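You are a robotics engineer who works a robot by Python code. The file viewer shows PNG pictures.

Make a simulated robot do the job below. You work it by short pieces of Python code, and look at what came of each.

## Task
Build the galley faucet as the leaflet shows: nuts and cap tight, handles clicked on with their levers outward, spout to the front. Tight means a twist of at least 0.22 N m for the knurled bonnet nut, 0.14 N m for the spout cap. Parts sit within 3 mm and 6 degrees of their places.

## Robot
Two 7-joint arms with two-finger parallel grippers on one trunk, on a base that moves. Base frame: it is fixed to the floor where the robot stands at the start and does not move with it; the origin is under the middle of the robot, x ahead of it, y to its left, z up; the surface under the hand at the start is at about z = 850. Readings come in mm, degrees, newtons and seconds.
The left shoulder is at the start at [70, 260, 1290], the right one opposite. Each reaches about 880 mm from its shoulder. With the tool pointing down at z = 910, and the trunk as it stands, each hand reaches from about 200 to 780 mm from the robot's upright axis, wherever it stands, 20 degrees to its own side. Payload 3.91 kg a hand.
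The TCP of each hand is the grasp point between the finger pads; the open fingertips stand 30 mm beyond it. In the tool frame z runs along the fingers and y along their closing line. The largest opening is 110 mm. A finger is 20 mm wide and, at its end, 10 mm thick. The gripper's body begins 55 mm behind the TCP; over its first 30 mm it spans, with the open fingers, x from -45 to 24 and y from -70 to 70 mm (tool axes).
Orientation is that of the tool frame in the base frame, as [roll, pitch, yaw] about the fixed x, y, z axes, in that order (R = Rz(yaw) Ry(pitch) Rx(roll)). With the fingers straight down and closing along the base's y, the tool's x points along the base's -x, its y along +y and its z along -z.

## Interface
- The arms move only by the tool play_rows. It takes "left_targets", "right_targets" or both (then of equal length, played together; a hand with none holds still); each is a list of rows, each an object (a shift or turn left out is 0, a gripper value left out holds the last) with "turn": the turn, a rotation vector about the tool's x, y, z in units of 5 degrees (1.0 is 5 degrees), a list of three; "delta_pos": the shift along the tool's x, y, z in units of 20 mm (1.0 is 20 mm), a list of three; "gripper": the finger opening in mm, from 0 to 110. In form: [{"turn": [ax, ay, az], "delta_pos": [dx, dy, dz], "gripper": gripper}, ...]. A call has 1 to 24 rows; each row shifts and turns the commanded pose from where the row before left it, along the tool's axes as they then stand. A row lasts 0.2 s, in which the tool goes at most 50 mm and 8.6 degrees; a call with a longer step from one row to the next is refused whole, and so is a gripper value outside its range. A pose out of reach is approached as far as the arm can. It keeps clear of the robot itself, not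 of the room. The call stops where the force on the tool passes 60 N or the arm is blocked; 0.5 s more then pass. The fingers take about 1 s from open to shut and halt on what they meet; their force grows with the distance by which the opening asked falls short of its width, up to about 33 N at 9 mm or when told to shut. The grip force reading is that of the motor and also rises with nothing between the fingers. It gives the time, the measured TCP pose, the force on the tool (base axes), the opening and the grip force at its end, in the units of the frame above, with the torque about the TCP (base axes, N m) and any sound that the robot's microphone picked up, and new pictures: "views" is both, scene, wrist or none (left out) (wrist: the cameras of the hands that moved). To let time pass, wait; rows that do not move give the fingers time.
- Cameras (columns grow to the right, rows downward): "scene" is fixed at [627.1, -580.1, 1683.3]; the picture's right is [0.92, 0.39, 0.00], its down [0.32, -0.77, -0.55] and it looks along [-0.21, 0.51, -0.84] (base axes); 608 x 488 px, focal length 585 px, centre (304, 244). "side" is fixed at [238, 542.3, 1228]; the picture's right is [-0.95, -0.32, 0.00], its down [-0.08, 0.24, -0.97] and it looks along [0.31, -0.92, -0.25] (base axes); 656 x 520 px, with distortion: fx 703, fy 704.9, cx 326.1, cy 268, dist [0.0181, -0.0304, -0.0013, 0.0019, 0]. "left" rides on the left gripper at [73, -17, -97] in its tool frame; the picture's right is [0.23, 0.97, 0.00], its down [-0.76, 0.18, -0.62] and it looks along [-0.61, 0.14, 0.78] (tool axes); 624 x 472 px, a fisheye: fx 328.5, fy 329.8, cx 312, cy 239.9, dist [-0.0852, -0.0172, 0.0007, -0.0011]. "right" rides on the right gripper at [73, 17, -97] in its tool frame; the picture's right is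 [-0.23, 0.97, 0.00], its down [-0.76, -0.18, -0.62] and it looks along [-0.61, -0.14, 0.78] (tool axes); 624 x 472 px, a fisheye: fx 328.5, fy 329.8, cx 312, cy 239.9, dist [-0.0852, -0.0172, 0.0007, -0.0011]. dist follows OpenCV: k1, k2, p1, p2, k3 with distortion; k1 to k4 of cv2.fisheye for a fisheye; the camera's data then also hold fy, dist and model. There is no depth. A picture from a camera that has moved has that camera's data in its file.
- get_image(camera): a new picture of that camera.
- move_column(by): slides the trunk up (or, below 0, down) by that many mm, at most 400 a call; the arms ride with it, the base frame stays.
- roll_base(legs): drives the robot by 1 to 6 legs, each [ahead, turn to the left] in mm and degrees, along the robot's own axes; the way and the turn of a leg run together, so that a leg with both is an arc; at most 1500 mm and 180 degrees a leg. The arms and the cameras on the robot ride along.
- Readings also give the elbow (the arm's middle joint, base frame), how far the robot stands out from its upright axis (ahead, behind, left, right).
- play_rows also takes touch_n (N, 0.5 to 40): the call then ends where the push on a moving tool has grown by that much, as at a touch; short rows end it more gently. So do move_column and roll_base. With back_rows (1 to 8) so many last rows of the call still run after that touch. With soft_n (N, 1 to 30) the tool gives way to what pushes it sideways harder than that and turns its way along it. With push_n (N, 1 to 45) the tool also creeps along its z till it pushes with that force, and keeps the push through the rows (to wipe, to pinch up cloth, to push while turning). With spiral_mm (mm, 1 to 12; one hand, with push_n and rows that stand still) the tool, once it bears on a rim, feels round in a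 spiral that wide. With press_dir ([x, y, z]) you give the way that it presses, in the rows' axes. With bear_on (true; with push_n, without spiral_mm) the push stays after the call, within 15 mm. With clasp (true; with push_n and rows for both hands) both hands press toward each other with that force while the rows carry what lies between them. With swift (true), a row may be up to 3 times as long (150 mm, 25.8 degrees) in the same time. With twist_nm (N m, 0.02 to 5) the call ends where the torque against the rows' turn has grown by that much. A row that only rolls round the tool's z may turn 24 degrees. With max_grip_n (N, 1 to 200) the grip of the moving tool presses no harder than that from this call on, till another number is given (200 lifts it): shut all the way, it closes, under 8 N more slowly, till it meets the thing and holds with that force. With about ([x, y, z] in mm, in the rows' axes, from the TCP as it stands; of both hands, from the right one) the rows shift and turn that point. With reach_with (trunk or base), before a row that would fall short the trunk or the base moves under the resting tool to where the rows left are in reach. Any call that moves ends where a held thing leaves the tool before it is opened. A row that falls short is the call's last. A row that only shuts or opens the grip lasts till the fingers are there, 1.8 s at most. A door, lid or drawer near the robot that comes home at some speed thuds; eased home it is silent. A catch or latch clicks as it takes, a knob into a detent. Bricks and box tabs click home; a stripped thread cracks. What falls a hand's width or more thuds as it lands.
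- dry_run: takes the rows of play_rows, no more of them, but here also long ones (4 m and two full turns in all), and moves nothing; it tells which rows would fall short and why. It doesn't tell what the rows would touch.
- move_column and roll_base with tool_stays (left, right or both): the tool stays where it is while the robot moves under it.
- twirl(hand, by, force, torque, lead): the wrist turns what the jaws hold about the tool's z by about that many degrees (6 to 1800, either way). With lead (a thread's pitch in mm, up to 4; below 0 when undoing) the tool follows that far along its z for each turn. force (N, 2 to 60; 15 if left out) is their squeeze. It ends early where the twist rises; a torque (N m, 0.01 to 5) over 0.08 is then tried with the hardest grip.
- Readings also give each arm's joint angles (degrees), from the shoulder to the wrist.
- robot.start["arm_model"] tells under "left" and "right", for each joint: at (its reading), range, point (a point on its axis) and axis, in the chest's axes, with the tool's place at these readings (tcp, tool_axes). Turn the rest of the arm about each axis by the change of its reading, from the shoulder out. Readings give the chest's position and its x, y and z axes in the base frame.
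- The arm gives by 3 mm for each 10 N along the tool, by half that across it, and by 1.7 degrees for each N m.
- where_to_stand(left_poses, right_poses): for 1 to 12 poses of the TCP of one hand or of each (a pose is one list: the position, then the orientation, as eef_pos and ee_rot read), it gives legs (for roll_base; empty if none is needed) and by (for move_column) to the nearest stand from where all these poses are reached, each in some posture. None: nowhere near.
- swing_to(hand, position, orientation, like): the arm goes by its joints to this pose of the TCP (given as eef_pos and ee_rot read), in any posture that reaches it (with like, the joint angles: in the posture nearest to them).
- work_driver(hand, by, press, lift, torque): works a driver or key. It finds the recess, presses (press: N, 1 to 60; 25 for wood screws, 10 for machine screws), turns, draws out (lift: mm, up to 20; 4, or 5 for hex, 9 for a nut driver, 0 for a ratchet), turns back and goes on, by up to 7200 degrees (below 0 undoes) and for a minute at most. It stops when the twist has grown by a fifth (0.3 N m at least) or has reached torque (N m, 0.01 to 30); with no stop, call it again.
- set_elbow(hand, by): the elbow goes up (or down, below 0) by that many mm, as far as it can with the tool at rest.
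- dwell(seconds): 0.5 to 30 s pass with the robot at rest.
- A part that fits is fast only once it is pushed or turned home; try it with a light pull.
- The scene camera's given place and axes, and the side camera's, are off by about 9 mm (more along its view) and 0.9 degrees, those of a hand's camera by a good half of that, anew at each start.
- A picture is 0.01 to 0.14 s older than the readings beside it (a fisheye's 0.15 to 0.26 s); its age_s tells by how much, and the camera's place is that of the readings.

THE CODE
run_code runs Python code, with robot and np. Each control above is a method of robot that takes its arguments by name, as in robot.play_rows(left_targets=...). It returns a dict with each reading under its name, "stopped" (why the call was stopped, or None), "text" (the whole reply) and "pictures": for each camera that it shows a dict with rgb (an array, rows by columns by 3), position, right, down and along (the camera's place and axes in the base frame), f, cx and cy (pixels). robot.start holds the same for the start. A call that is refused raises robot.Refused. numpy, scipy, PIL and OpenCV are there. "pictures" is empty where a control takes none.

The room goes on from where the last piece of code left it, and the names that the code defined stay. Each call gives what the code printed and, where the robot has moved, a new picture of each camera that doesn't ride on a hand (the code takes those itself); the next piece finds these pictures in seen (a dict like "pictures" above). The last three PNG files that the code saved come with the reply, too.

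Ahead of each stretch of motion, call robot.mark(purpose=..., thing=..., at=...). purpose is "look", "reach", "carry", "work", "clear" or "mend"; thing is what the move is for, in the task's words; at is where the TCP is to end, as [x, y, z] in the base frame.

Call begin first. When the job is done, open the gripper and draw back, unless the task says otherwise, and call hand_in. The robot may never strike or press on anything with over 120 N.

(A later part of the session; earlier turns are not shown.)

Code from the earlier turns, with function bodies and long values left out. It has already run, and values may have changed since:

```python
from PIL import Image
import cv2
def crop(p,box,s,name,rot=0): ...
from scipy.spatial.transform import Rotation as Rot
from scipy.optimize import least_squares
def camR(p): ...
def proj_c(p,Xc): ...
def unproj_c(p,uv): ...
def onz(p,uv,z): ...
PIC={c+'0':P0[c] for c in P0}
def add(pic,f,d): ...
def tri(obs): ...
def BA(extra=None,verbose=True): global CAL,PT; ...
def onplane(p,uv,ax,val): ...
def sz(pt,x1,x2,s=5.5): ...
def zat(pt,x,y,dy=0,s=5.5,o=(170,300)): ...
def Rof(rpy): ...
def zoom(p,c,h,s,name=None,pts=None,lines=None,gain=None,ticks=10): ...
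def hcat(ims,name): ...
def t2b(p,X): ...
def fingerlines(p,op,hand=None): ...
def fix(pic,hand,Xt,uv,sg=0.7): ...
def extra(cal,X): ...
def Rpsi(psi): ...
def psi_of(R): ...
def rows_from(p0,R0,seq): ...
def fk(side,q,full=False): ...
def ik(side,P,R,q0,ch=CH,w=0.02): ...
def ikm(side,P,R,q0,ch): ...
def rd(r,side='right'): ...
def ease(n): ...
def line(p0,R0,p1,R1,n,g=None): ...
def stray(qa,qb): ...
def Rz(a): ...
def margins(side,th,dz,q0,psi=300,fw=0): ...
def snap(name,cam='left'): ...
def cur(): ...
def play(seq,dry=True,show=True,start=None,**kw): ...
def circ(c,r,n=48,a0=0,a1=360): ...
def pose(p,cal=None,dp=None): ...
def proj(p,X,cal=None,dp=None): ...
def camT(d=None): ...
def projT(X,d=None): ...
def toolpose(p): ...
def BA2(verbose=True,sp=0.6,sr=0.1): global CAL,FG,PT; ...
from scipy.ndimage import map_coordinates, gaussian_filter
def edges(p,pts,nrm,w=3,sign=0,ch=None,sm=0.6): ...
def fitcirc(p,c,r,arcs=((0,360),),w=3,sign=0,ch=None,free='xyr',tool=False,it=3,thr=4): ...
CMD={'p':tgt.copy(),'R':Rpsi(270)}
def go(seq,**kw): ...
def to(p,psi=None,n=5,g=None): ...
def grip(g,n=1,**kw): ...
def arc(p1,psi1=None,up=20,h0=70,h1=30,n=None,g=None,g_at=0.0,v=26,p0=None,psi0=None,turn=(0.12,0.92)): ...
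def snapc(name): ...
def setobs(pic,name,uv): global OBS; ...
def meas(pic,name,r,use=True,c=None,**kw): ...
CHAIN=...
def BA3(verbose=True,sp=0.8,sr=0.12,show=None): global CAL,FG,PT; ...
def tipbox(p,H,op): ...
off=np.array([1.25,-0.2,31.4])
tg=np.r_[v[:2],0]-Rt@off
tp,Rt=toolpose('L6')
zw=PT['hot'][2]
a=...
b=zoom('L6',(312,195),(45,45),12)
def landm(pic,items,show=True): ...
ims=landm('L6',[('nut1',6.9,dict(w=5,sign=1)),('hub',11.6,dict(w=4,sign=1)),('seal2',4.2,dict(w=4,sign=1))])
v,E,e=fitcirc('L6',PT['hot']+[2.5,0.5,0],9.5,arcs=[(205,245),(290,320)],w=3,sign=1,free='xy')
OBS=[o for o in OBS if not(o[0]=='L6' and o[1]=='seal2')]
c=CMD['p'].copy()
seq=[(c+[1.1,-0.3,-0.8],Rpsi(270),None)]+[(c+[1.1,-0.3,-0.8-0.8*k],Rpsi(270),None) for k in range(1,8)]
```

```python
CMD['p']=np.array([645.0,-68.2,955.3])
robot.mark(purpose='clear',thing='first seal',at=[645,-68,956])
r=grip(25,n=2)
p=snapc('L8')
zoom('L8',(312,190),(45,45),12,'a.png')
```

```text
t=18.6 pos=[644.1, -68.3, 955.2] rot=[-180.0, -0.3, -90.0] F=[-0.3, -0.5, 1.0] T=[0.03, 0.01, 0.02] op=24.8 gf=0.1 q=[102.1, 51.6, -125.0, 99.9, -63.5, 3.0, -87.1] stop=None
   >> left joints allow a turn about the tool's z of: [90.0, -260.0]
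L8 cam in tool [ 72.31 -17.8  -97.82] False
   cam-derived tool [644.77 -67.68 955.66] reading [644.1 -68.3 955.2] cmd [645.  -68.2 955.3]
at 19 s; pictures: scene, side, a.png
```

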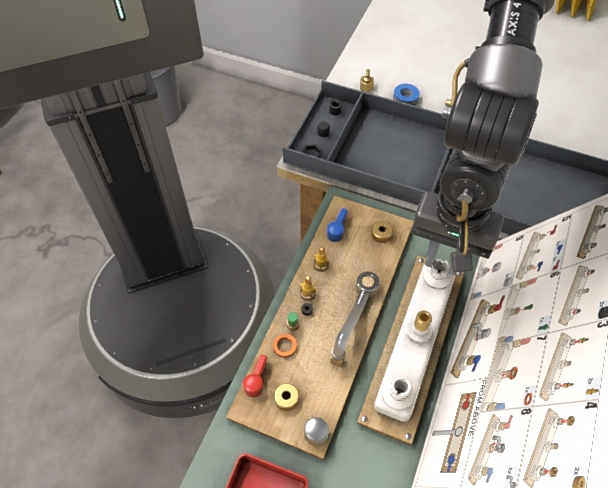

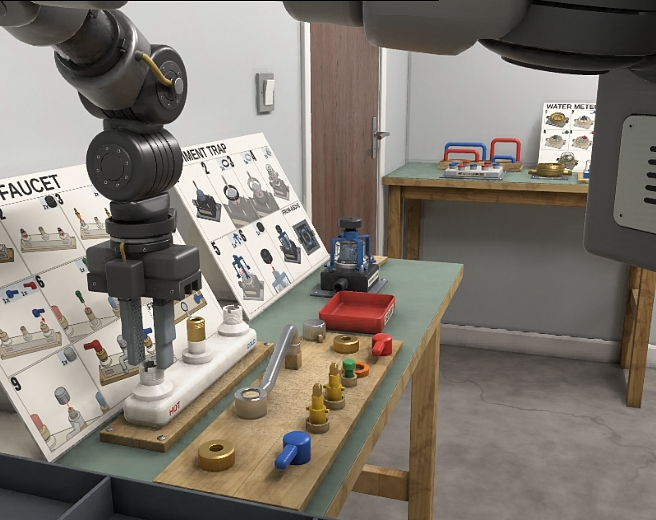

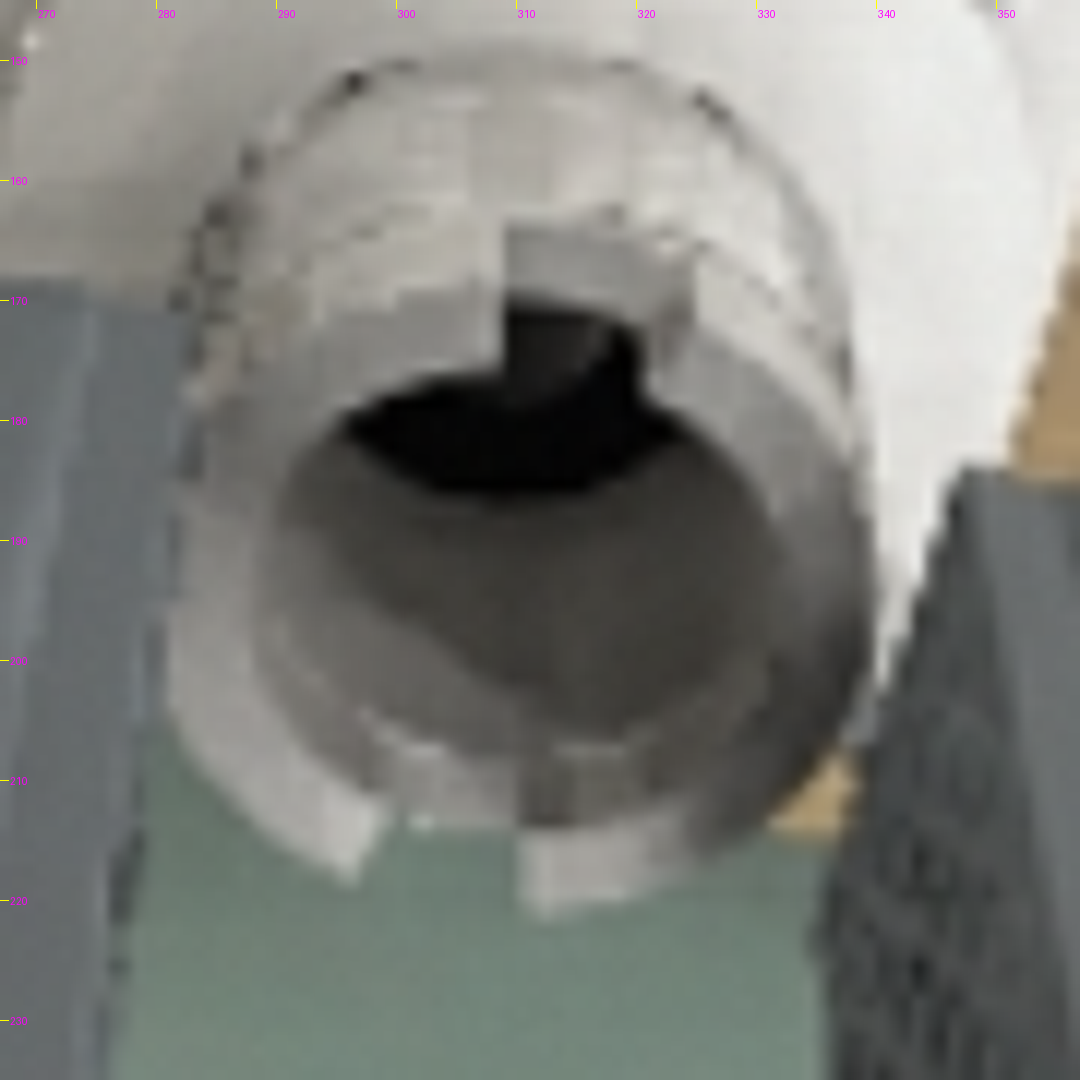

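```python
def onzT(uv,z):
    t,R=camT(); d=unproj_c(PIC['L1'],uv)@R.T; return (t+d*((z-t[2])/d[:,2])[:,None]).squeeze()
v,E,e=fitcirc('L8',[1.3,-.4,30],9.5,arcs=[(-85,-25),(25,90),(110,160),(200,250)],tool=True,w=2); print('well in tool',v,e)
N=onzT([(309,175.7),(320.8,177.3),(309,168.5),(324.8,171.5),(299.3,212),(310.3,214),(296.3,218.7),(311,221.3)],30); print(N)
a=N[:4].mean(0);b=N[4:].mean(0); print('notch axis deg',np.degrees(np.arctan2(a[1]-b[1],a[0]-b[0])),(a+b)/2)
for z in (50,52,54,56): print(z,onzT((309.5,186.3),z))
setobs('L8','hot',projT(v[:3])[0]); landm('L8',[('nut1',6.9,dict(w=5,sign=1)),('hub',11.6,dict(w=4,sign=1))])
tg=np.r_[PT['seal2'][:2],930]
robot.mark(purpose='reach',thing='second seal',at=[474,-187.5,896.5])
seq=arc(tg,up=6,h0=35,h1=75); print(np.array([s[0] for s in seq]).round(0).tolist())
r=go(seq)
p=snapc('L9')
ims=landm('L9',[('seal2',4.1,dict(w=6,sign=1)),('green',7.5,dict(w=5,arcs=[(0,180)],use=False))])
hcat(ims,'b.png')
Image.fromarray(p['rgb']).resize((1248,944),Image.BICUBIC).save('a.png')
```

```text
well in tool [ 0.79 -0.5  30.    9.44] 0.08290651688771788
[[  9.92  -2.91  30.  ]
 [ 10.24   1.91  30.  ]
 [ 13.1   -3.6   30.  ]
 [ 13.17   2.86  30.  ]
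 [ -8.16  -3.26  30.  ]
 [ -8.16   1.6   30.  ]
 [-11.87  -3.86  30.  ]
 [-11.85   2.73  30.  ]]
notch axis deg 0.6849180475621941 [ 0.8  -0.57 30.  ]
50 [-5.66  0.64 50.  ]
52 [-6.75  0.87 52.  ]
54 [-7.83  1.1  54.  ]
56 [-8.91  1.33 56.  ]
L8 nut1 [535.83  -3.19 877.01   6.81] 0.11 [435.35 267.38]
L8 hub [ 547.23 -111.88  884.67   11.56] 0.08 [491.57 135.39]
[[645.0, -69.0, 964.0], [636.0, -75.0, 974.0], [620.0, -85.0, 981.0], [601.0, -99.0, 985.0], [579.0, -114.0, 987.0], [555.0, -131.0, 987.0], [532.0, -147.0, 983.0], [510.0, -162.0, 976.0], [492.0, -175.0, 966.0], [480.0, -183.0, 952.0], [475.0, -187.0, 939.0], [474.0, -187.0, 930.0]]
t=21.4 pos=[472.9, -187.5, 931.0] rot=[179.9, -0.3, -89.9] F=[0.3, 0.7, -0.3] T=[0.02, -0.02, 0.02] op=24.8 gf=0.0 q=[95.3, 28.4, -118.5, 111.9, -63.7, -5.0, -52.7] stop=None
   >> left joints allow a turn about the tool's z of: [120.0, -220.0]
L9 cam in tool [ 74.45 -19.1  -98.25] False
   cam-derived tool [ 474.89 -189.08  931.84] reading [ 472.9 -187.5  931. ] cmd [ 473.79 -187.41  930.  ]
L9 seal2 [ 473.47 -187.66  870.93    6.32] 0.2 [312.51 169.42]
L9 green [ 465.28 -219.96  890.93    7.95] 0.05 [349.15 126.94]
at 21 s; pictures: scene, side, b.png, a.png
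```

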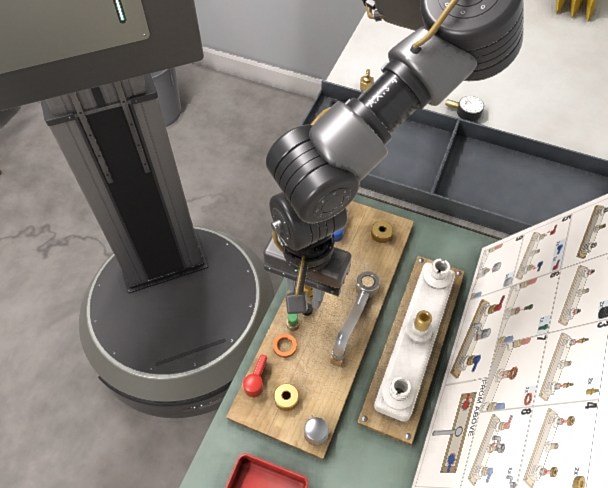

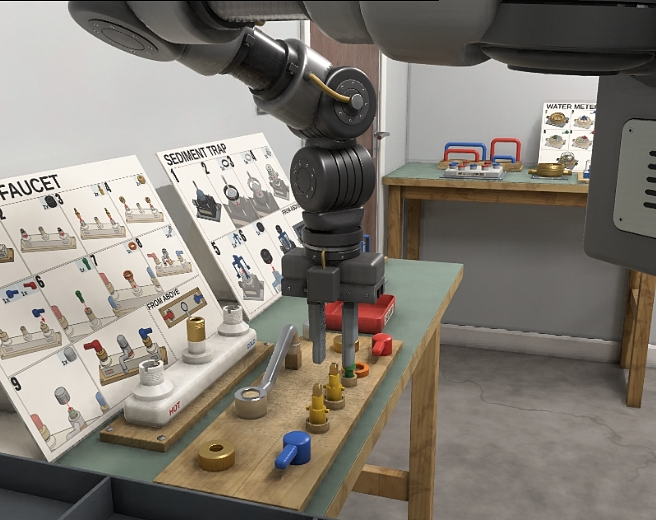

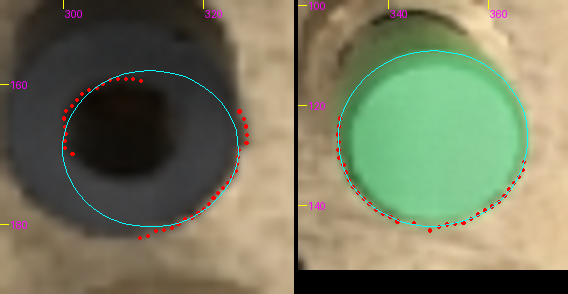

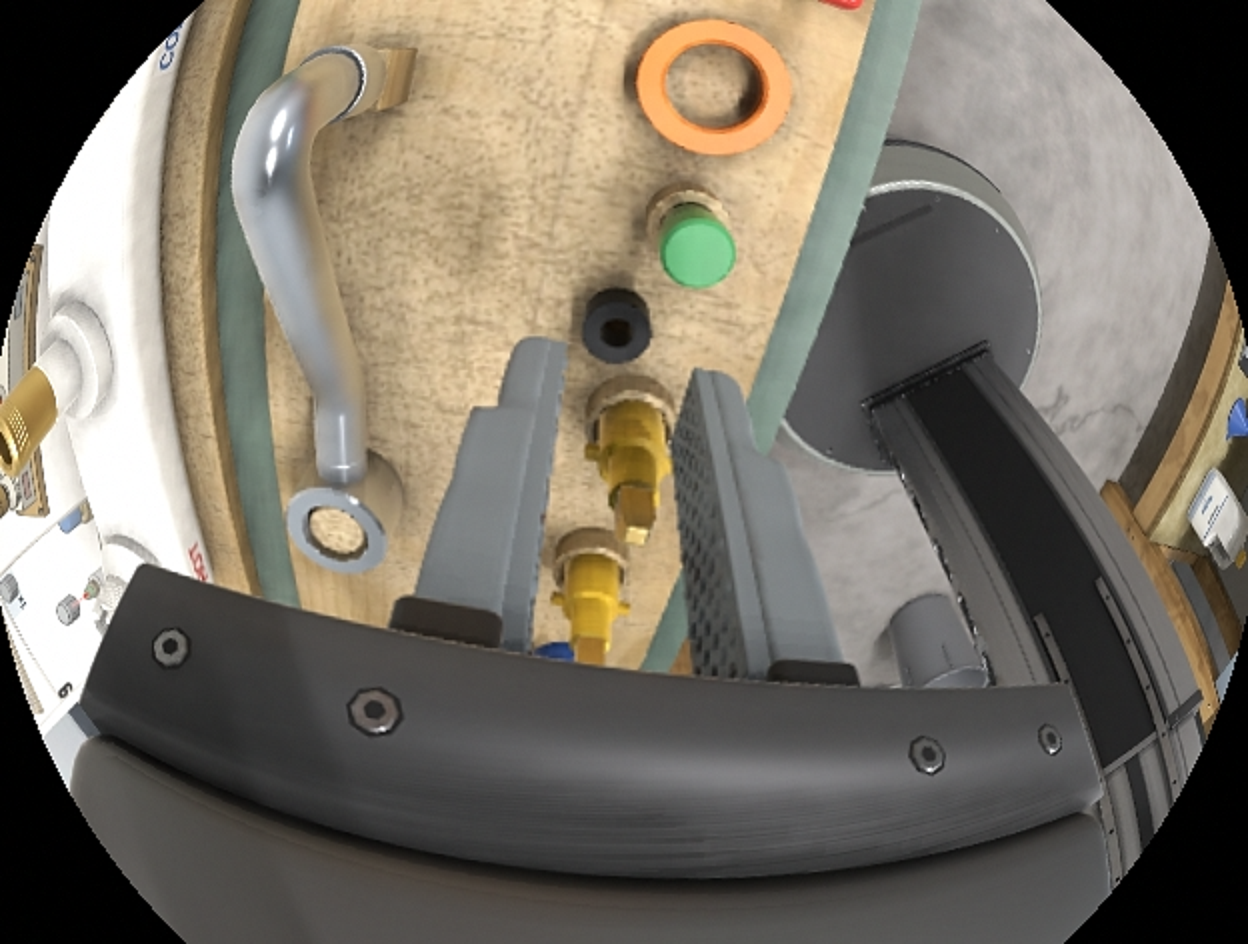

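```python
P9=PIC['L9']
ims=[meas('L9','seal2',4.1,c=onz(P9,(308.5,166),PT['seal2'][2]),w=2.5,sign=1),
 meas('L9','ring',18,c=onz(P9,(357,43.5),PT['ring'][2]),w=3),
 meas('L9','hub',11.6,c=onz(P9,(168.5,265),PT['hub'][2]),w=2.5,sign=1),
 meas('L9','green',7.9,c=onz(P9,(349,127),PT['green'][2]),w=2,arcs=[(0,180)]),
 zoom('L9',(318,262),15,10)]
hcat(ims,'a.png')
v,E,e=fitcirc('L9',PT['ring']+[1.5,-1.5,0],12,w=3); print('ring inner',v,e)
setobs('L9','stem2',(318,267.3))
CHAIN.append(('L5','L6',PIC['L6']['cmd'][0]-toolpose('L5')[0],0.7))
BA3(show=['hot','cold','post','seal2','stem1','stem2','ring','green','hub','nut1'])
```

```text
L9 seal2 [ 475.86 -188.77  870.93    4.02] 0.11 [308.33 166.58]
L9 ring [ 467.65 -256.63  868.44   17.74] 0.09 [357.88  42.98]
L9 hub [ 549.04 -114.71  884.67   11.6 ] 0.24 [167.36 267.1 ]
L9 green [ 465.27 -219.95  890.93    7.94] 0.05 [349.15 126.97]
ring inner [ 467.78 -256.65  868.44   11.38] 0.05240859733082459
left [ 1.01 -2.64  9.64  0.21 -0.25  0.59] [0.27 0.47 0.77 0.11 0.1  0.09] FG [ 0.8   9.78 29.94] [0.16 0.17 0.59] cost 103.5
L1 tool [ 471.28 -144.31 1163.62] [179.9   -0.04 171.78] dp [-0.71 -0.22 -0.66  0.02  0.02  0.01] reading-true [-0.38  1.21 -0.22] cmd-true 
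L2 tool [ 477.28 -131.38  950.18] [-179.85    0.24  -90.08] dp [ 0.23  0.88  0.52  0.02 -0.01 -0.09] reading-true [-0.48  0.18 -0.88] cmd-true 
L3 tool [ 478.98 -128.18  893.18] [179.99   0.14 -89.93] dp [-0.74  0.29  0.4  -0.01  0.1   0.05] reading-true [-0.18  0.18 -0.28] cmd-true [-0.22 -0.7   0.02]
L4 tool [ 479.01 -128.05  892.61] [-179.91   -0.22  -90.02] dp [ 1.2   0.1  -0.99 -0.03  0.07  0.14] reading-true [-0.21 -0.35  0.99] cmd-true [-0.26 -0.83  0.59]
L5 tool [648.14 -67.36 981.73] [-179.85   -0.21  -90.01] dp [ 0.88  0.59 -0.17 -0.   -0.09  0.06] reading-true [0.26 0.66 1.57] cmd-true [-1.85 -1.6   1.27]
L6 tool [644.32 -67.92 960.14] [179.96  -0.22 -90.02] dp [-1.46 -0.27  0.6  -0.07  0.09  0.15] reading-true [ 0.68 -0.08 -0.74] cmd-true [ 0.26 -0.08 -1.14]
L8 tool [644.89 -68.39 955.15] [-179.95   -0.26  -90.  ] dp [ 0.19 -0.57 -0.41 -0.08  0.02  0.04] reading-true [-0.79  0.09  0.05] cmd-true [0.11 0.19 0.15]
L9 tool [ 473.15 -187.98  931.79] [179.86  -0.25 -89.95] dp [-1.56  1.16 -0.03 -0.02  0.    0.14] reading-true [-0.25  0.48 -0.79] cmd-true [ 0.63  0.57 -1.79]
left0 tool [ 455.66   31.68 1192.09] [-179.98   -0.18  179.92] dp [-0.4   0.81 -0.9   0.03  0.28 -0.1 ] reading-true [-1.06  0.92  0.61] cmd-true 
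cold [ 645.64 -272.65  924.61] [0.57 0.62 0.98] 0.2 0.2 0.9 0.3 0.1
green [ 463.52 -218.59  890.11] [0.37 0.44 0.93] 0.5 0.4 0.7 0.3 0.1 0.2 0.2
hot [645.36 -68.93 924.47] [0.34 0.5  0.95] 0.4 0.3 0.8 0.3 0.3 0.3 0.2 0.1
hub [ 547.25 -112.89  884.  ] [0.3  0.4  0.87] 0.1 0.1 0.2 0.2 0.1 0.2 0.6 0.5 0.2 0.5 0.1 0.1
nut1 [535.54  -4.1  876.25] [0.4  0.5  0.92] 0.4 0.2 0.2 0.1 0.3 0.1 0.2 0.1
post [ 645.37 -170.74  942.56] [0.42 0.52 1.02] 0.2 0.6 0.5
ring [ 466.2  -255.64  868.22] [0.43 0.49 1.12] 0.4 0.4 0.5 0.3 0.2
seal2 [ 474.   -187.38  870.24] [0.33 0.4  0.92] 0.0 0.3 0.3 0.2 0.7 0.2 0.5 0.2 0.1
stem1 [ 462.9  -101.23  911.58] [0.33 0.44 0.86] 0.5 0.4 0.3 1.0 0.4 0.2 0.4
stem2 [ 463.14 -159.04  911.59] [0.32 0.42 0.86] 0.5 0.3 0.9 0.3 0.5 0.4 0.3 0.2 0.3
at 21 s; pictures: a.png
```

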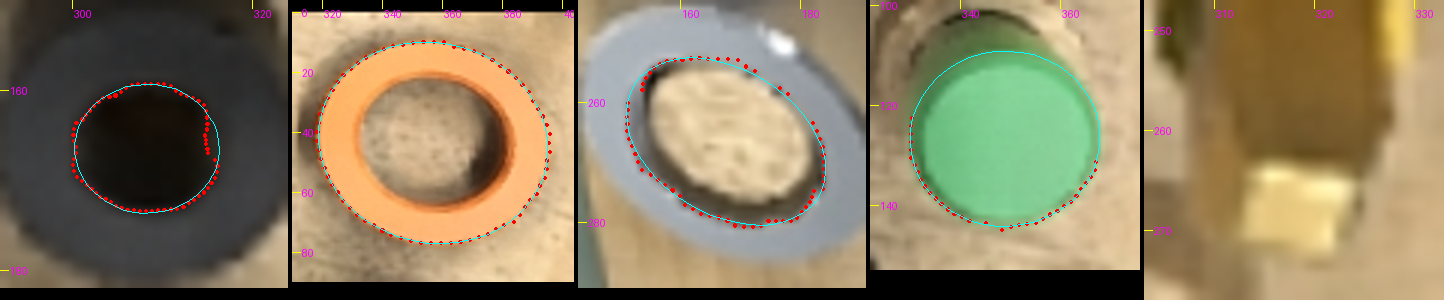

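```python
CMD['p']=(CMD['p']+toolpose('L9')[0])/2
tg=np.r_[PT['seal2'][:2],895.2]
robot.mark(purpose='reach',thing='second seal',at=tg.round(1).tolist())
r=go(to(tg,n=5))
r=grip(0,max_grip_n=15)
p=snapc('L10')
assert 14<r['left_opening']<19
tg=np.r_[PT['cold'][:2],980]
robot.mark(purpose='carry',thing='second seal to the cold well',at=[645.6,-272.6,955])
seq=arc(tg,up=28,h0=95,h1=22); print(np.array([s[0] for s in seq]).round(0).tolist())
r=go(seq)
p=snapc('L11'); snap('S11','side'); Image.fromarray(p['rgb']).resize((1248,944),Image.BICUBIC).save('a.png')
zoom('L11',(315,175),(60,55),9,'b.png',lines=[proj(p,circ(PT['cold'],9.5))])
zoom('S11',(230,295),(25,30),14,'c.png')
```

```text
t=22.8 pos=[474.6, -186.7, 895.1] rot=[179.9, -0.3, -89.9] F=[-0.3, -0.7, -0.4] T=[0.02, 0.01, 0.03] op=24.8 gf=0.0 q=[90.8, 27.7, -119.7, 108.1, -61.4, -8.0, -55.7] stop=None
   >> left joints allow a turn about the tool's z of: [120.0, -230.0]
t=23.7 pos=[473.9, -188.3, 895.6] rot=[179.9, -0.2, -89.9] F=[0.0, 0.7, -0.2] T=[-0.02, 0.02, 0.0] op=16.5 gf=12.4 q=[90.7, 27.6, -119.6, 108.0, -61.4, -8.0, -55.7] stop=None
   >> left joints allow a turn about the tool's z of: [120.0, -230.0]
L10 cam in tool [ 71.87 -17.71 -96.58] False
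   cam-derived tool [ 474.12 -187.23  894.89] reading [ 473.9 -188.3  895.6] cmd [ 474.   -187.38  895.2 ]
[[474.0, -187.0, 904.0], [474.0, -187.0, 918.0], [475.0, -188.0, 936.0], [483.0, -192.0, 957.0], [499.0, -200.0, 974.0], [521.0, -211.0, 986.0], [546.0, -223.0, 993.0], [570.0, -235.0, 996.0], [593.0, -246.0, 997.0], [613.0, -256.0, 995.0], [629.0, -265.0, 991.0], [641.0, -270.0, 986.0], [646.0, -273.0, 980.0]]
t=26.8 pos=[646.7, -271.6, 980.5] rot=[179.8, -0.2, -89.9] F=[-0.1, 0.7, 0.0] T=[0.03, 0.0, -0.01] op=16.5 gf=12.8 q=[98.4, 20.4, -123.5, 63.9, -65.0, 20.4, -88.2] stop=None
   >> left joints allow a turn about the tool's z of: [100.0, -270.0]
L11 cam in tool [ 74.07 -18.63 -96.91] False
   cam-derived tool [ 648.11 -272.88  979.96] reading [ 646.7 -271.6  980.5] cmd [ 645.64 -272.65  980.  ]
at 27 s; pictures: scene, side, a.png, b.png, c.png
```

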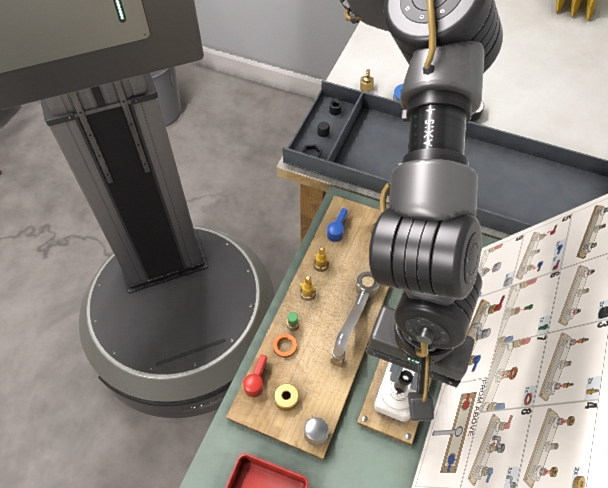

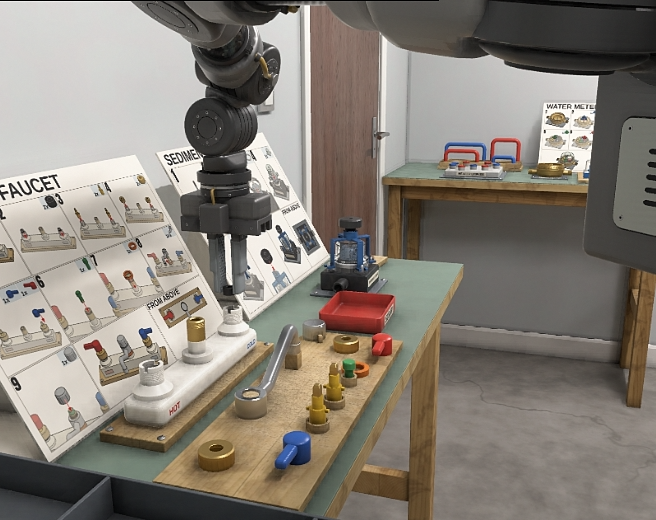

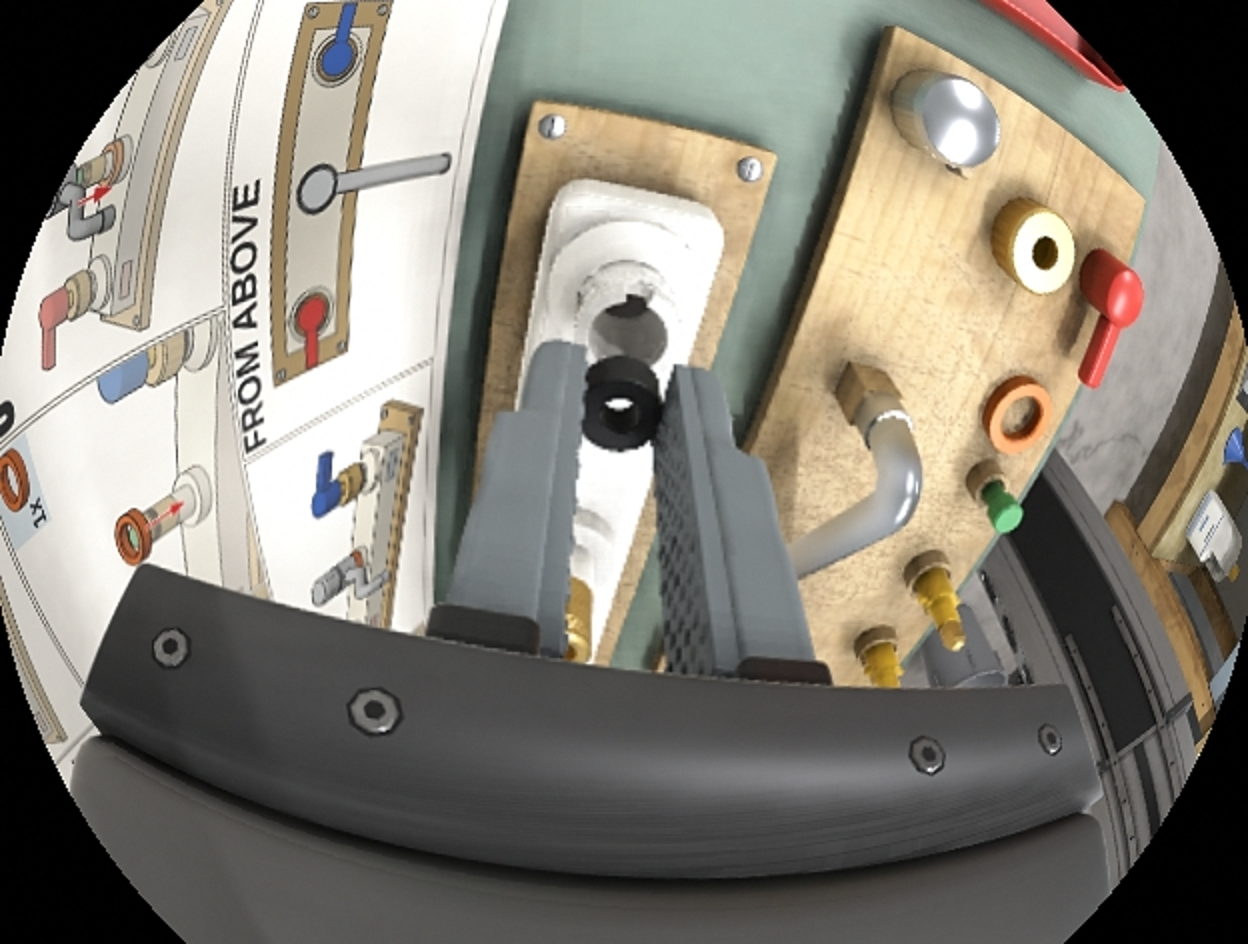

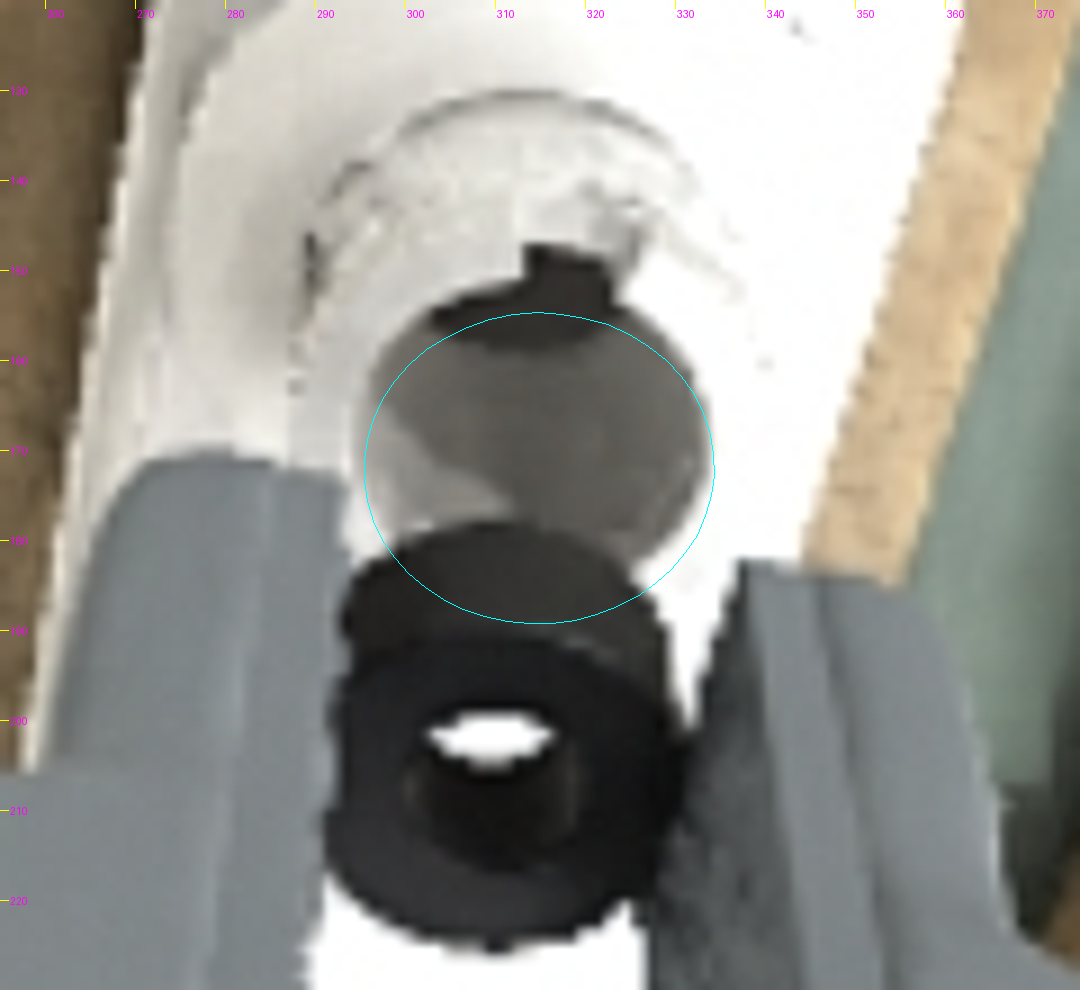

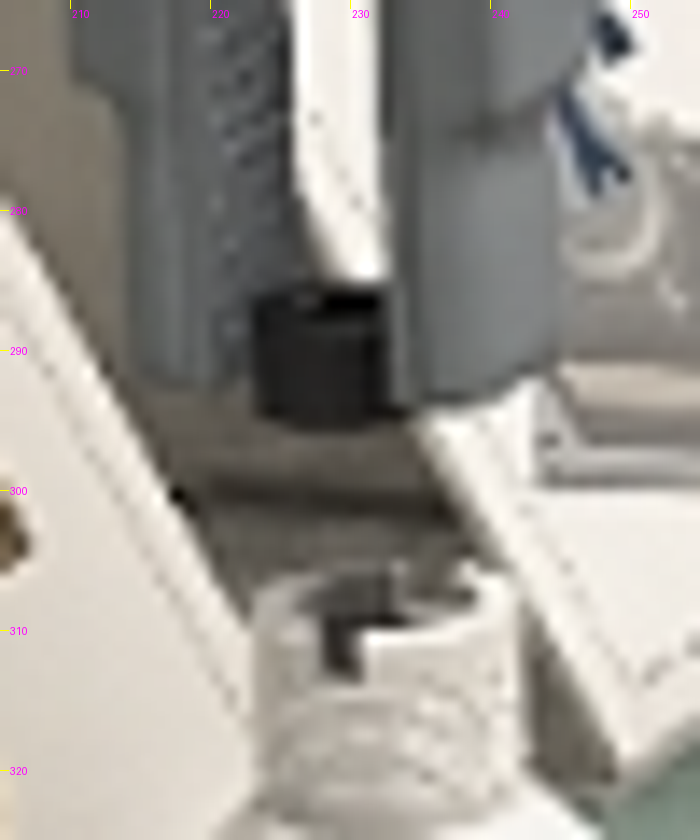

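```python
P=PIC['L11']
ims=[meas('L11','cold',9.5,c=onz(P,(314,168),PT['cold'][2]),arcs=[(120,245),(290,380)],w=2.5,sign=1),
meas('L11','nut2',6.9,c=onz(P,(522.5,126.5),PT['nut2'][2]),w=2.5,sign=1),
meas('L11','ring',11.4,c=onz(P,(510.5,208.5),PT['ring'][2]),w=2),
meas('L11','cap',15.5,c=onz(P,(480,61),PT['cap'][2]),w=2.5,use=False)]
hcat(ims,'a.png')
hcat([zoom('L11',(276,63),12,12),zoom('L11',(375,85),12,12),zoom('L11',(504,258),12,12),zoom('L11',(479,320),12,12)],'b.png')
for z in (24,25):
    print(fitcirc('L11',[-1,0,z],8.8,arcs=[(130,230)],tool=True,w=3,sign=1)[0],fitcirc('L11',[-1,0,z+9],8.8,arcs=[(-50,50)],tool=True,w=3,sign=1)[0])
```

```text
L11 cold [ 646.43 -274.22  924.61    9.6 ] 0.05 [314.05 169.34]
L11 nut2 [ 500.38 -330.45  876.23    6.95] 0.08 [522.83 126.71]
L11 ring [ 466.67 -257.41  868.22   11.68] 0.13 [510.82 209.44]
L11 cap [ 557.81 -359.95  883.1    15.55] 0.13 [481.57  61.22]
[-1.91  0.01 24.    8.44] [-0.81 -0.14 33.    8.53]
[-2.55  0.16 25.    8.51] [-1.37 -0.01 34.    8.59]
at 27 s; pictures: a.png, b.png
```

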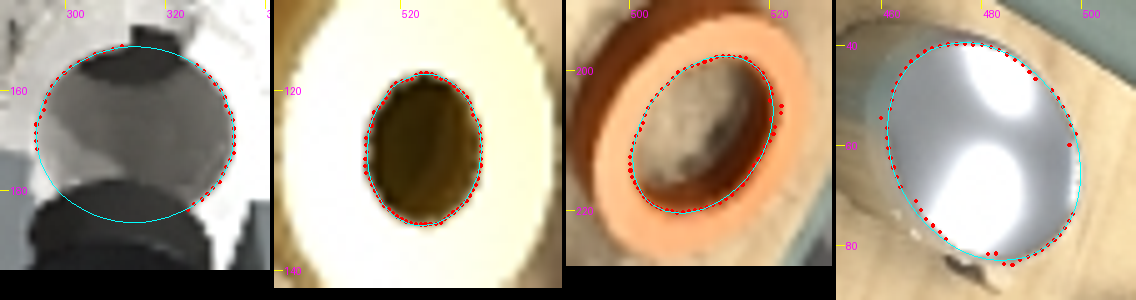

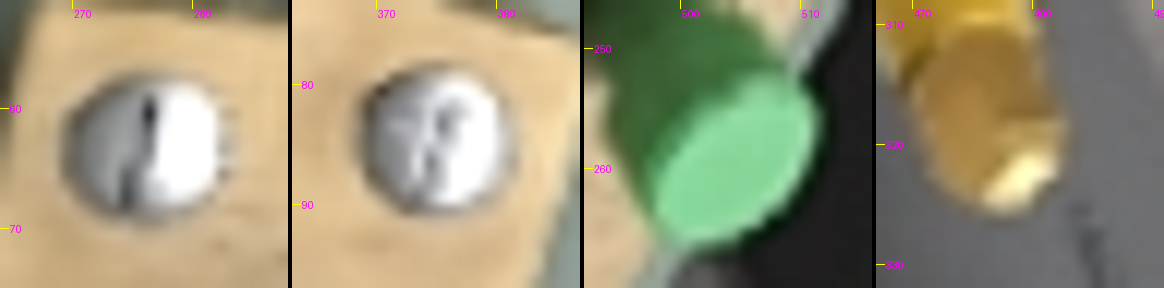

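```python
setobs('L11','s_cb',(276.1,63.4));setobs('L11','s_cf',(375.1,84.5));setobs('L11','green',(504.5,259.2));setobs('L11','stem2',(479.2,323));setobs('L11','cap',(481.5,61.2))
BA3(show=['hot','cold','post'])
v,E,e=fitcirc('L11',PT['cold'],9.5,arcs=[(120,245),(290,380)],w=2.5,sign=1); print('well',v,e)
tp,Rt=toolpose('L11'); CMD['p']=tp.copy()
off=np.array([-1.7,0,34.0])
tg=np.r_[v[:2],0]-Rt@off; tg[2]=960.6; print(tg)
r=go(to(tg,n=4))
p=snapc('L12'); snap('S12','side')
zw=tg[2]-PT['cold'][2]
v,E,e=fitcirc('L12',[-1.7,0,zw],9.5,arcs=[(-65,-22),(22,70)],tool=True,w=3,sign=1,free='xy'); print('well in tool',v,e)
zoom('L12',(312,195),(45,45),12,'a.png',pts=E,lines=[projT(circ([-1.7,0,zw],9.5))])
zoom('S12',(232,305),(22,20),18,'b.png')
```

```text
left [ 1.2  -2.59  9.55  0.24 -0.32  0.6 ] [0.26 0.45 0.77 0.09 0.09 0.09] FG [ 0.82  9.8  29.96] [0.16 0.17 0.59] cost 111.5
L1 tool [ 471.24 -144.21 1163.94] [179.89  -0.02 171.78] dp [-0.78 -0.13 -0.36  0.02  0.    0.01] reading-true [-0.34  1.11 -0.54] cmd-true 
L11 tool [ 647.33 -271.4   979.4 ] [179.77  -0.17 -90.03] dp [-0.82  1.48 -0.56  0.01 -0.07  0.06] reading-true [-0.63 -0.2   1.1 ] cmd-true [-1.69 -1.25  0.6 ]
L2 tool [ 477.23 -131.49  950.25] [-179.86    0.24  -90.08] dp [ 0.2   0.79  0.59  0.02 -0.   -0.09] reading-true [-0.43  0.29 -0.95] cmd-true 
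L3 tool [ 478.98 -128.3   893.2 ] [179.99   0.14 -89.93] dp [-0.74  0.18  0.42 -0.02  0.1   0.05] reading-true [-0.18  0.3  -0.3 ] cmd-true [-0.22 -0.59 -0.  ]
L4 tool [ 479.02 -128.16  892.64] [-179.91   -0.22  -90.03] dp [ 1.21 -0.   -0.95 -0.03  0.07  0.14] reading-true [-0.22 -0.24  0.96] cmd-true [-0.26 -0.72  0.56]
L5 tool [648.22 -67.49 981.85] [-179.86   -0.22  -90.  ] dp [ 0.99  0.47 -0.04 -0.01 -0.07  0.07] reading-true [0.18 0.79 1.45] cmd-true [-1.93 -1.47  1.15]
L6 tool [644.41 -68.03 960.2 ] [179.96  -0.22 -90.02] dp [-1.37 -0.37  0.67 -0.08  0.09  0.15] reading-true [ 0.59  0.03 -0.8 ] cmd-true [ 0.17  0.03 -1.2 ]
L8 tool [644.97 -68.5  955.2 ] [-179.95   -0.26  -90.  ] dp [ 0.28 -0.67 -0.36 -0.09  0.02  0.04] reading-true [-0.87  0.2   0.  ] cmd-true [0.03 0.3  0.1 ]
L9 tool [ 473.09 -188.2   931.92] [179.86  -0.26 -89.93] dp [-1.6   0.95  0.11 -0.02  0.    0.16] reading-true [-0.19  0.7  -0.92] cmd-true [ 0.7   0.79 -1.92]
left0 tool [ 455.62   31.93 1192.28] [180.    -0.15 179.92] dp [-0.48  1.03 -0.75  0.05  0.25 -0.1 ] reading-true [-1.02  0.67  0.42] cmd-true 
cold [ 645.8  -273.08  924.69] [0.42 0.53 0.92] 0.2 0.2 0.8 0.3 0.2 0.0
hot [645.46 -69.09 924.56] [0.33 0.47 0.91] 0.5 0.4 0.8 0.3 0.3 0.3 0.2 0.1
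post [ 645.51 -171.03  942.66] [0.36 0.48 0.99] 0.2 0.7 0.6
well [ 645.82 -273.08  924.69    9.56] 0.05027639793600347
[ 645.95 -274.68  960.6 ]
t=27.9 pos=[645.6, -276.5, 961.9] rot=[179.9, -0.2, -89.9] F=[0.1, 0.6, 0.5] T=[0.0, -0.01, 0.02] op=16.5 gf=12.4 q=[96.4, 19.3, -123.8, 61.9, -63.7, 20.0, -88.3] stop=None
   >> left joints allow a turn about the tool's z of: [100.0, -270.0]
L12 cam in tool [ 74.48 -18.4  -98.27] False
   cam-derived tool [ 646.66 -278.21  962.73] reading [ 645.6 -276.5  961.9] cmd [ 645.95 -274.68  960.6 ]
well in tool [-2.17 -1.05 35.91  9.5 ] 0.20889350223947023
at 28 s; pictures: scene, side, a.png, b.png
```

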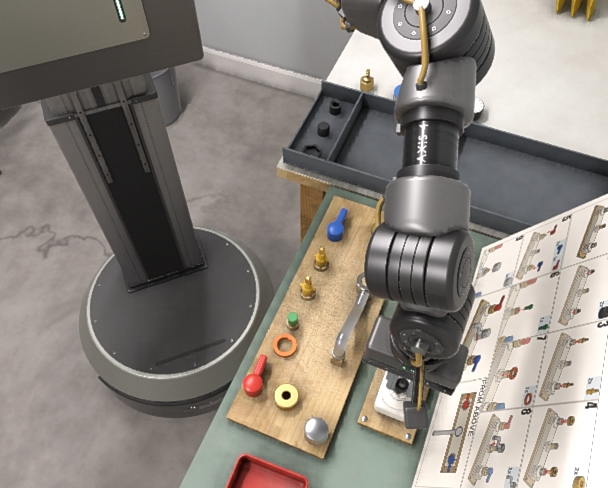

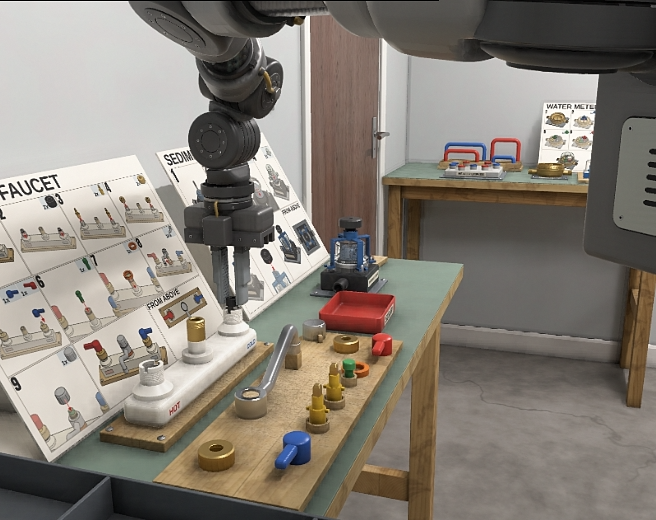

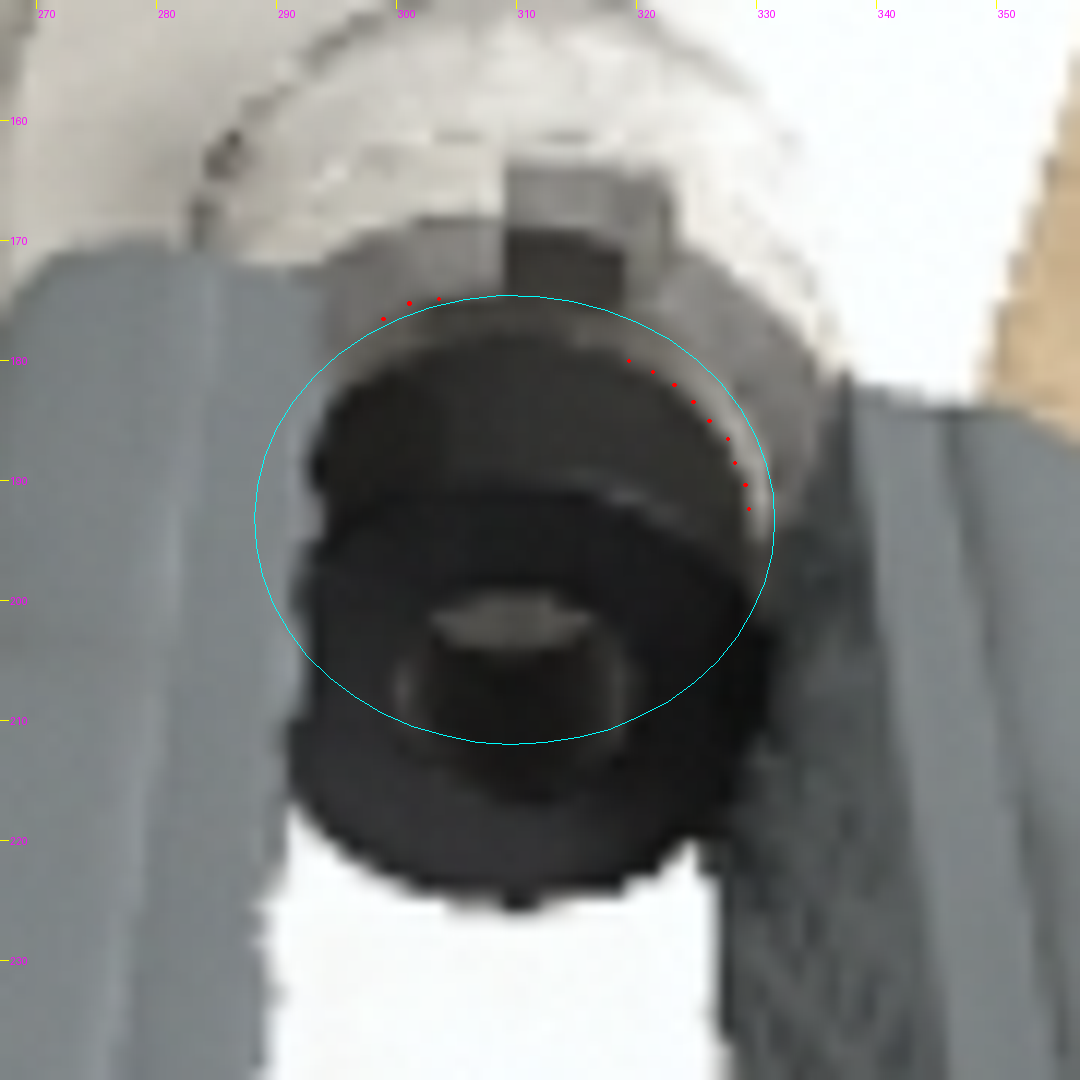

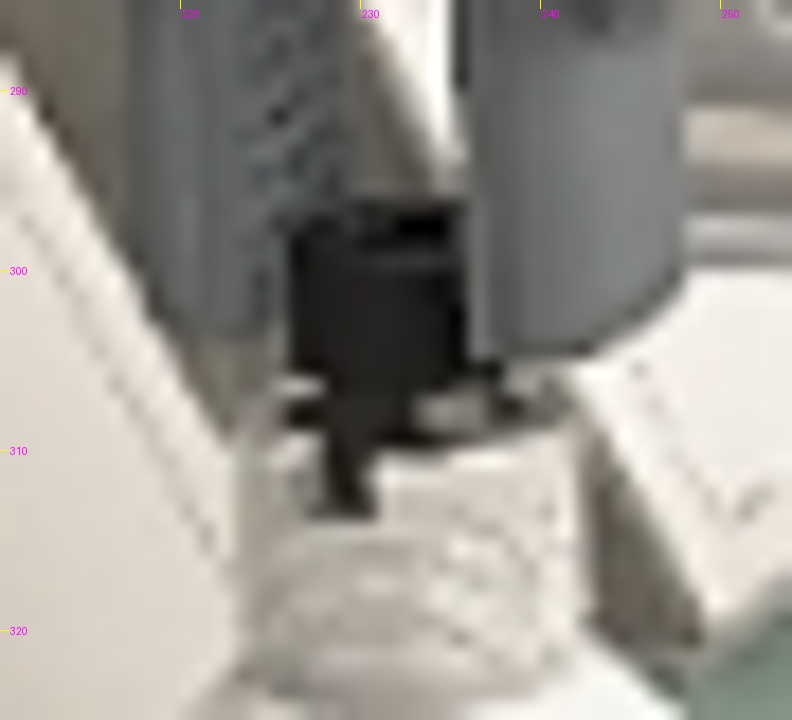

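```python
def warp_patch(a,b,X,h=12,nz=(0,0,1)):
    # the look of picture a around X, as picture b should see it (plane through X)
    pa_,pb=PIC[a],PIC[b]; c=proj(pb,X)[0]; g=np.arange(-h,h+1)
    UV=np.stack(np.meshgrid(c[0]+g,c[1]+g),-1).reshape(-1,2)
    W=onz(pb,UV,X[2]); uv=proj(pa_,W)
    T=np.stack([map_coordinates(pa_['rgb'][...,k].astype(np.float32),[uv[:,1]-.5,uv[:,0]-.5],order=3,mode='nearest') for k in range(3)],-1)
    return T.reshape(2*h+1,2*h+1,3).astype(np.float32),c
def track(a,b,name,h=10,s=9,X=None,use=True,minc=0.75):
    X=PT[name] if X is None else X
    T,c=warp_patch(a,b,X,h); g=np.arange(-h-s,h+s+1)
    U,V=np.meshgrid(c[0]+g,c[1]+g)
    I=np.stack([map_coordinates(PIC[b]['rgb'][...,k].astype(np.float32),[V-.5,U-.5],order=3,mode='nearest') for k in range(3)],-1).astype(np.float32)
    k=5; M=cv2.matchTemplate(cv2.resize(I,None,fx=k,fy=k,interpolation=cv2.INTER_CUBIC),cv2.resize(T,None,fx=k,fy=k,interpolation=cv2.INTER_CUBIC),cv2.TM_CCOEFF_NORMED)
    i=np.unravel_index(M.argmax(),M.shape); uv=c+np.array([i[1],i[0]])/k-s
    ok=M.max()>minc
    print(f'  {name}:{(uv-c).round(1)} {M.max():.2f}',end='')
    if use and ok: setobs(b,name,uv)
    return uv
def locate(pic,sp=0.8,sr=0.12):
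    p=PIC[pic]; ob=[o for o in OBS if o[0]==pic and o[1] in PT]; X=np.array([PT[o[1]] for o in ob]); uv=np.array([o[2] for o in ob]); tt,RR=camT()
    def f(e):
        t,R=pose(p,None,e); Rt=R@RR.T
        return np.r_[e/np.array([sp]*3+[sr]*3),(t-Rt@tt-p['tcp'])/sp,np.degrees(Rot.from_matrix(Rt@p['Rt'].T).as_rotvec())/sr,((proj(p,X,None,e)-uv)/0.3).ravel() if len(ob) else []]
    s=least_squares(f,np.zeros(6),loss='soft_l1',f_scale=2); p['dp']=s.x
    tp,Rt=toolpose(p); sd=np.sqrt(np.diag(np.linalg.inv(s.jac.T@s.jac)))
    print('\n',pic,'tool',tp,Rot.from_matrix(Rt).as_euler('xyz',degrees=True),'sd',sd[:3],'res',np.linalg.norm(proj(p,X)-uv,axis=1).round(1) if len(ob) else '')
    return tp,Rt
for n in ['s_cb','s_cf','nut2','ring','cap','green']: track('L11','L12',n,h=8)
tp,Rt=locate('L12')
print('well in tool',(PT['cold']-tp)@Rt)
zoom('L12',(312,195),(45,45),12,'a.png',lines=[proj('L12',circ(PT['cold'],9.5)),proj('L12',circ(PT['cold'],12.7))])
```

```text
s_cb:[ 0.  -3.8] 0.97  s_cf:[ 0.4 -4. ] 0.93  nut2:[ 0.4 -3.4] 0.99  ring:[ 0.8 -2.8] 0.98  cap:[-0.8 -4.8] 1.00  green:[ 1.  -2.4] 0.96
 L12 tool [ 646.03 -275.78  963.2 ] [179.85  -0.18 -90.04] sd [0.28 0.29 0.3 ] res [0.2 0.4 0.1 0.  1.  0.1]
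well in tool [-2.82  0.13 38.5 ]
at 28 s; pictures: a.png
```

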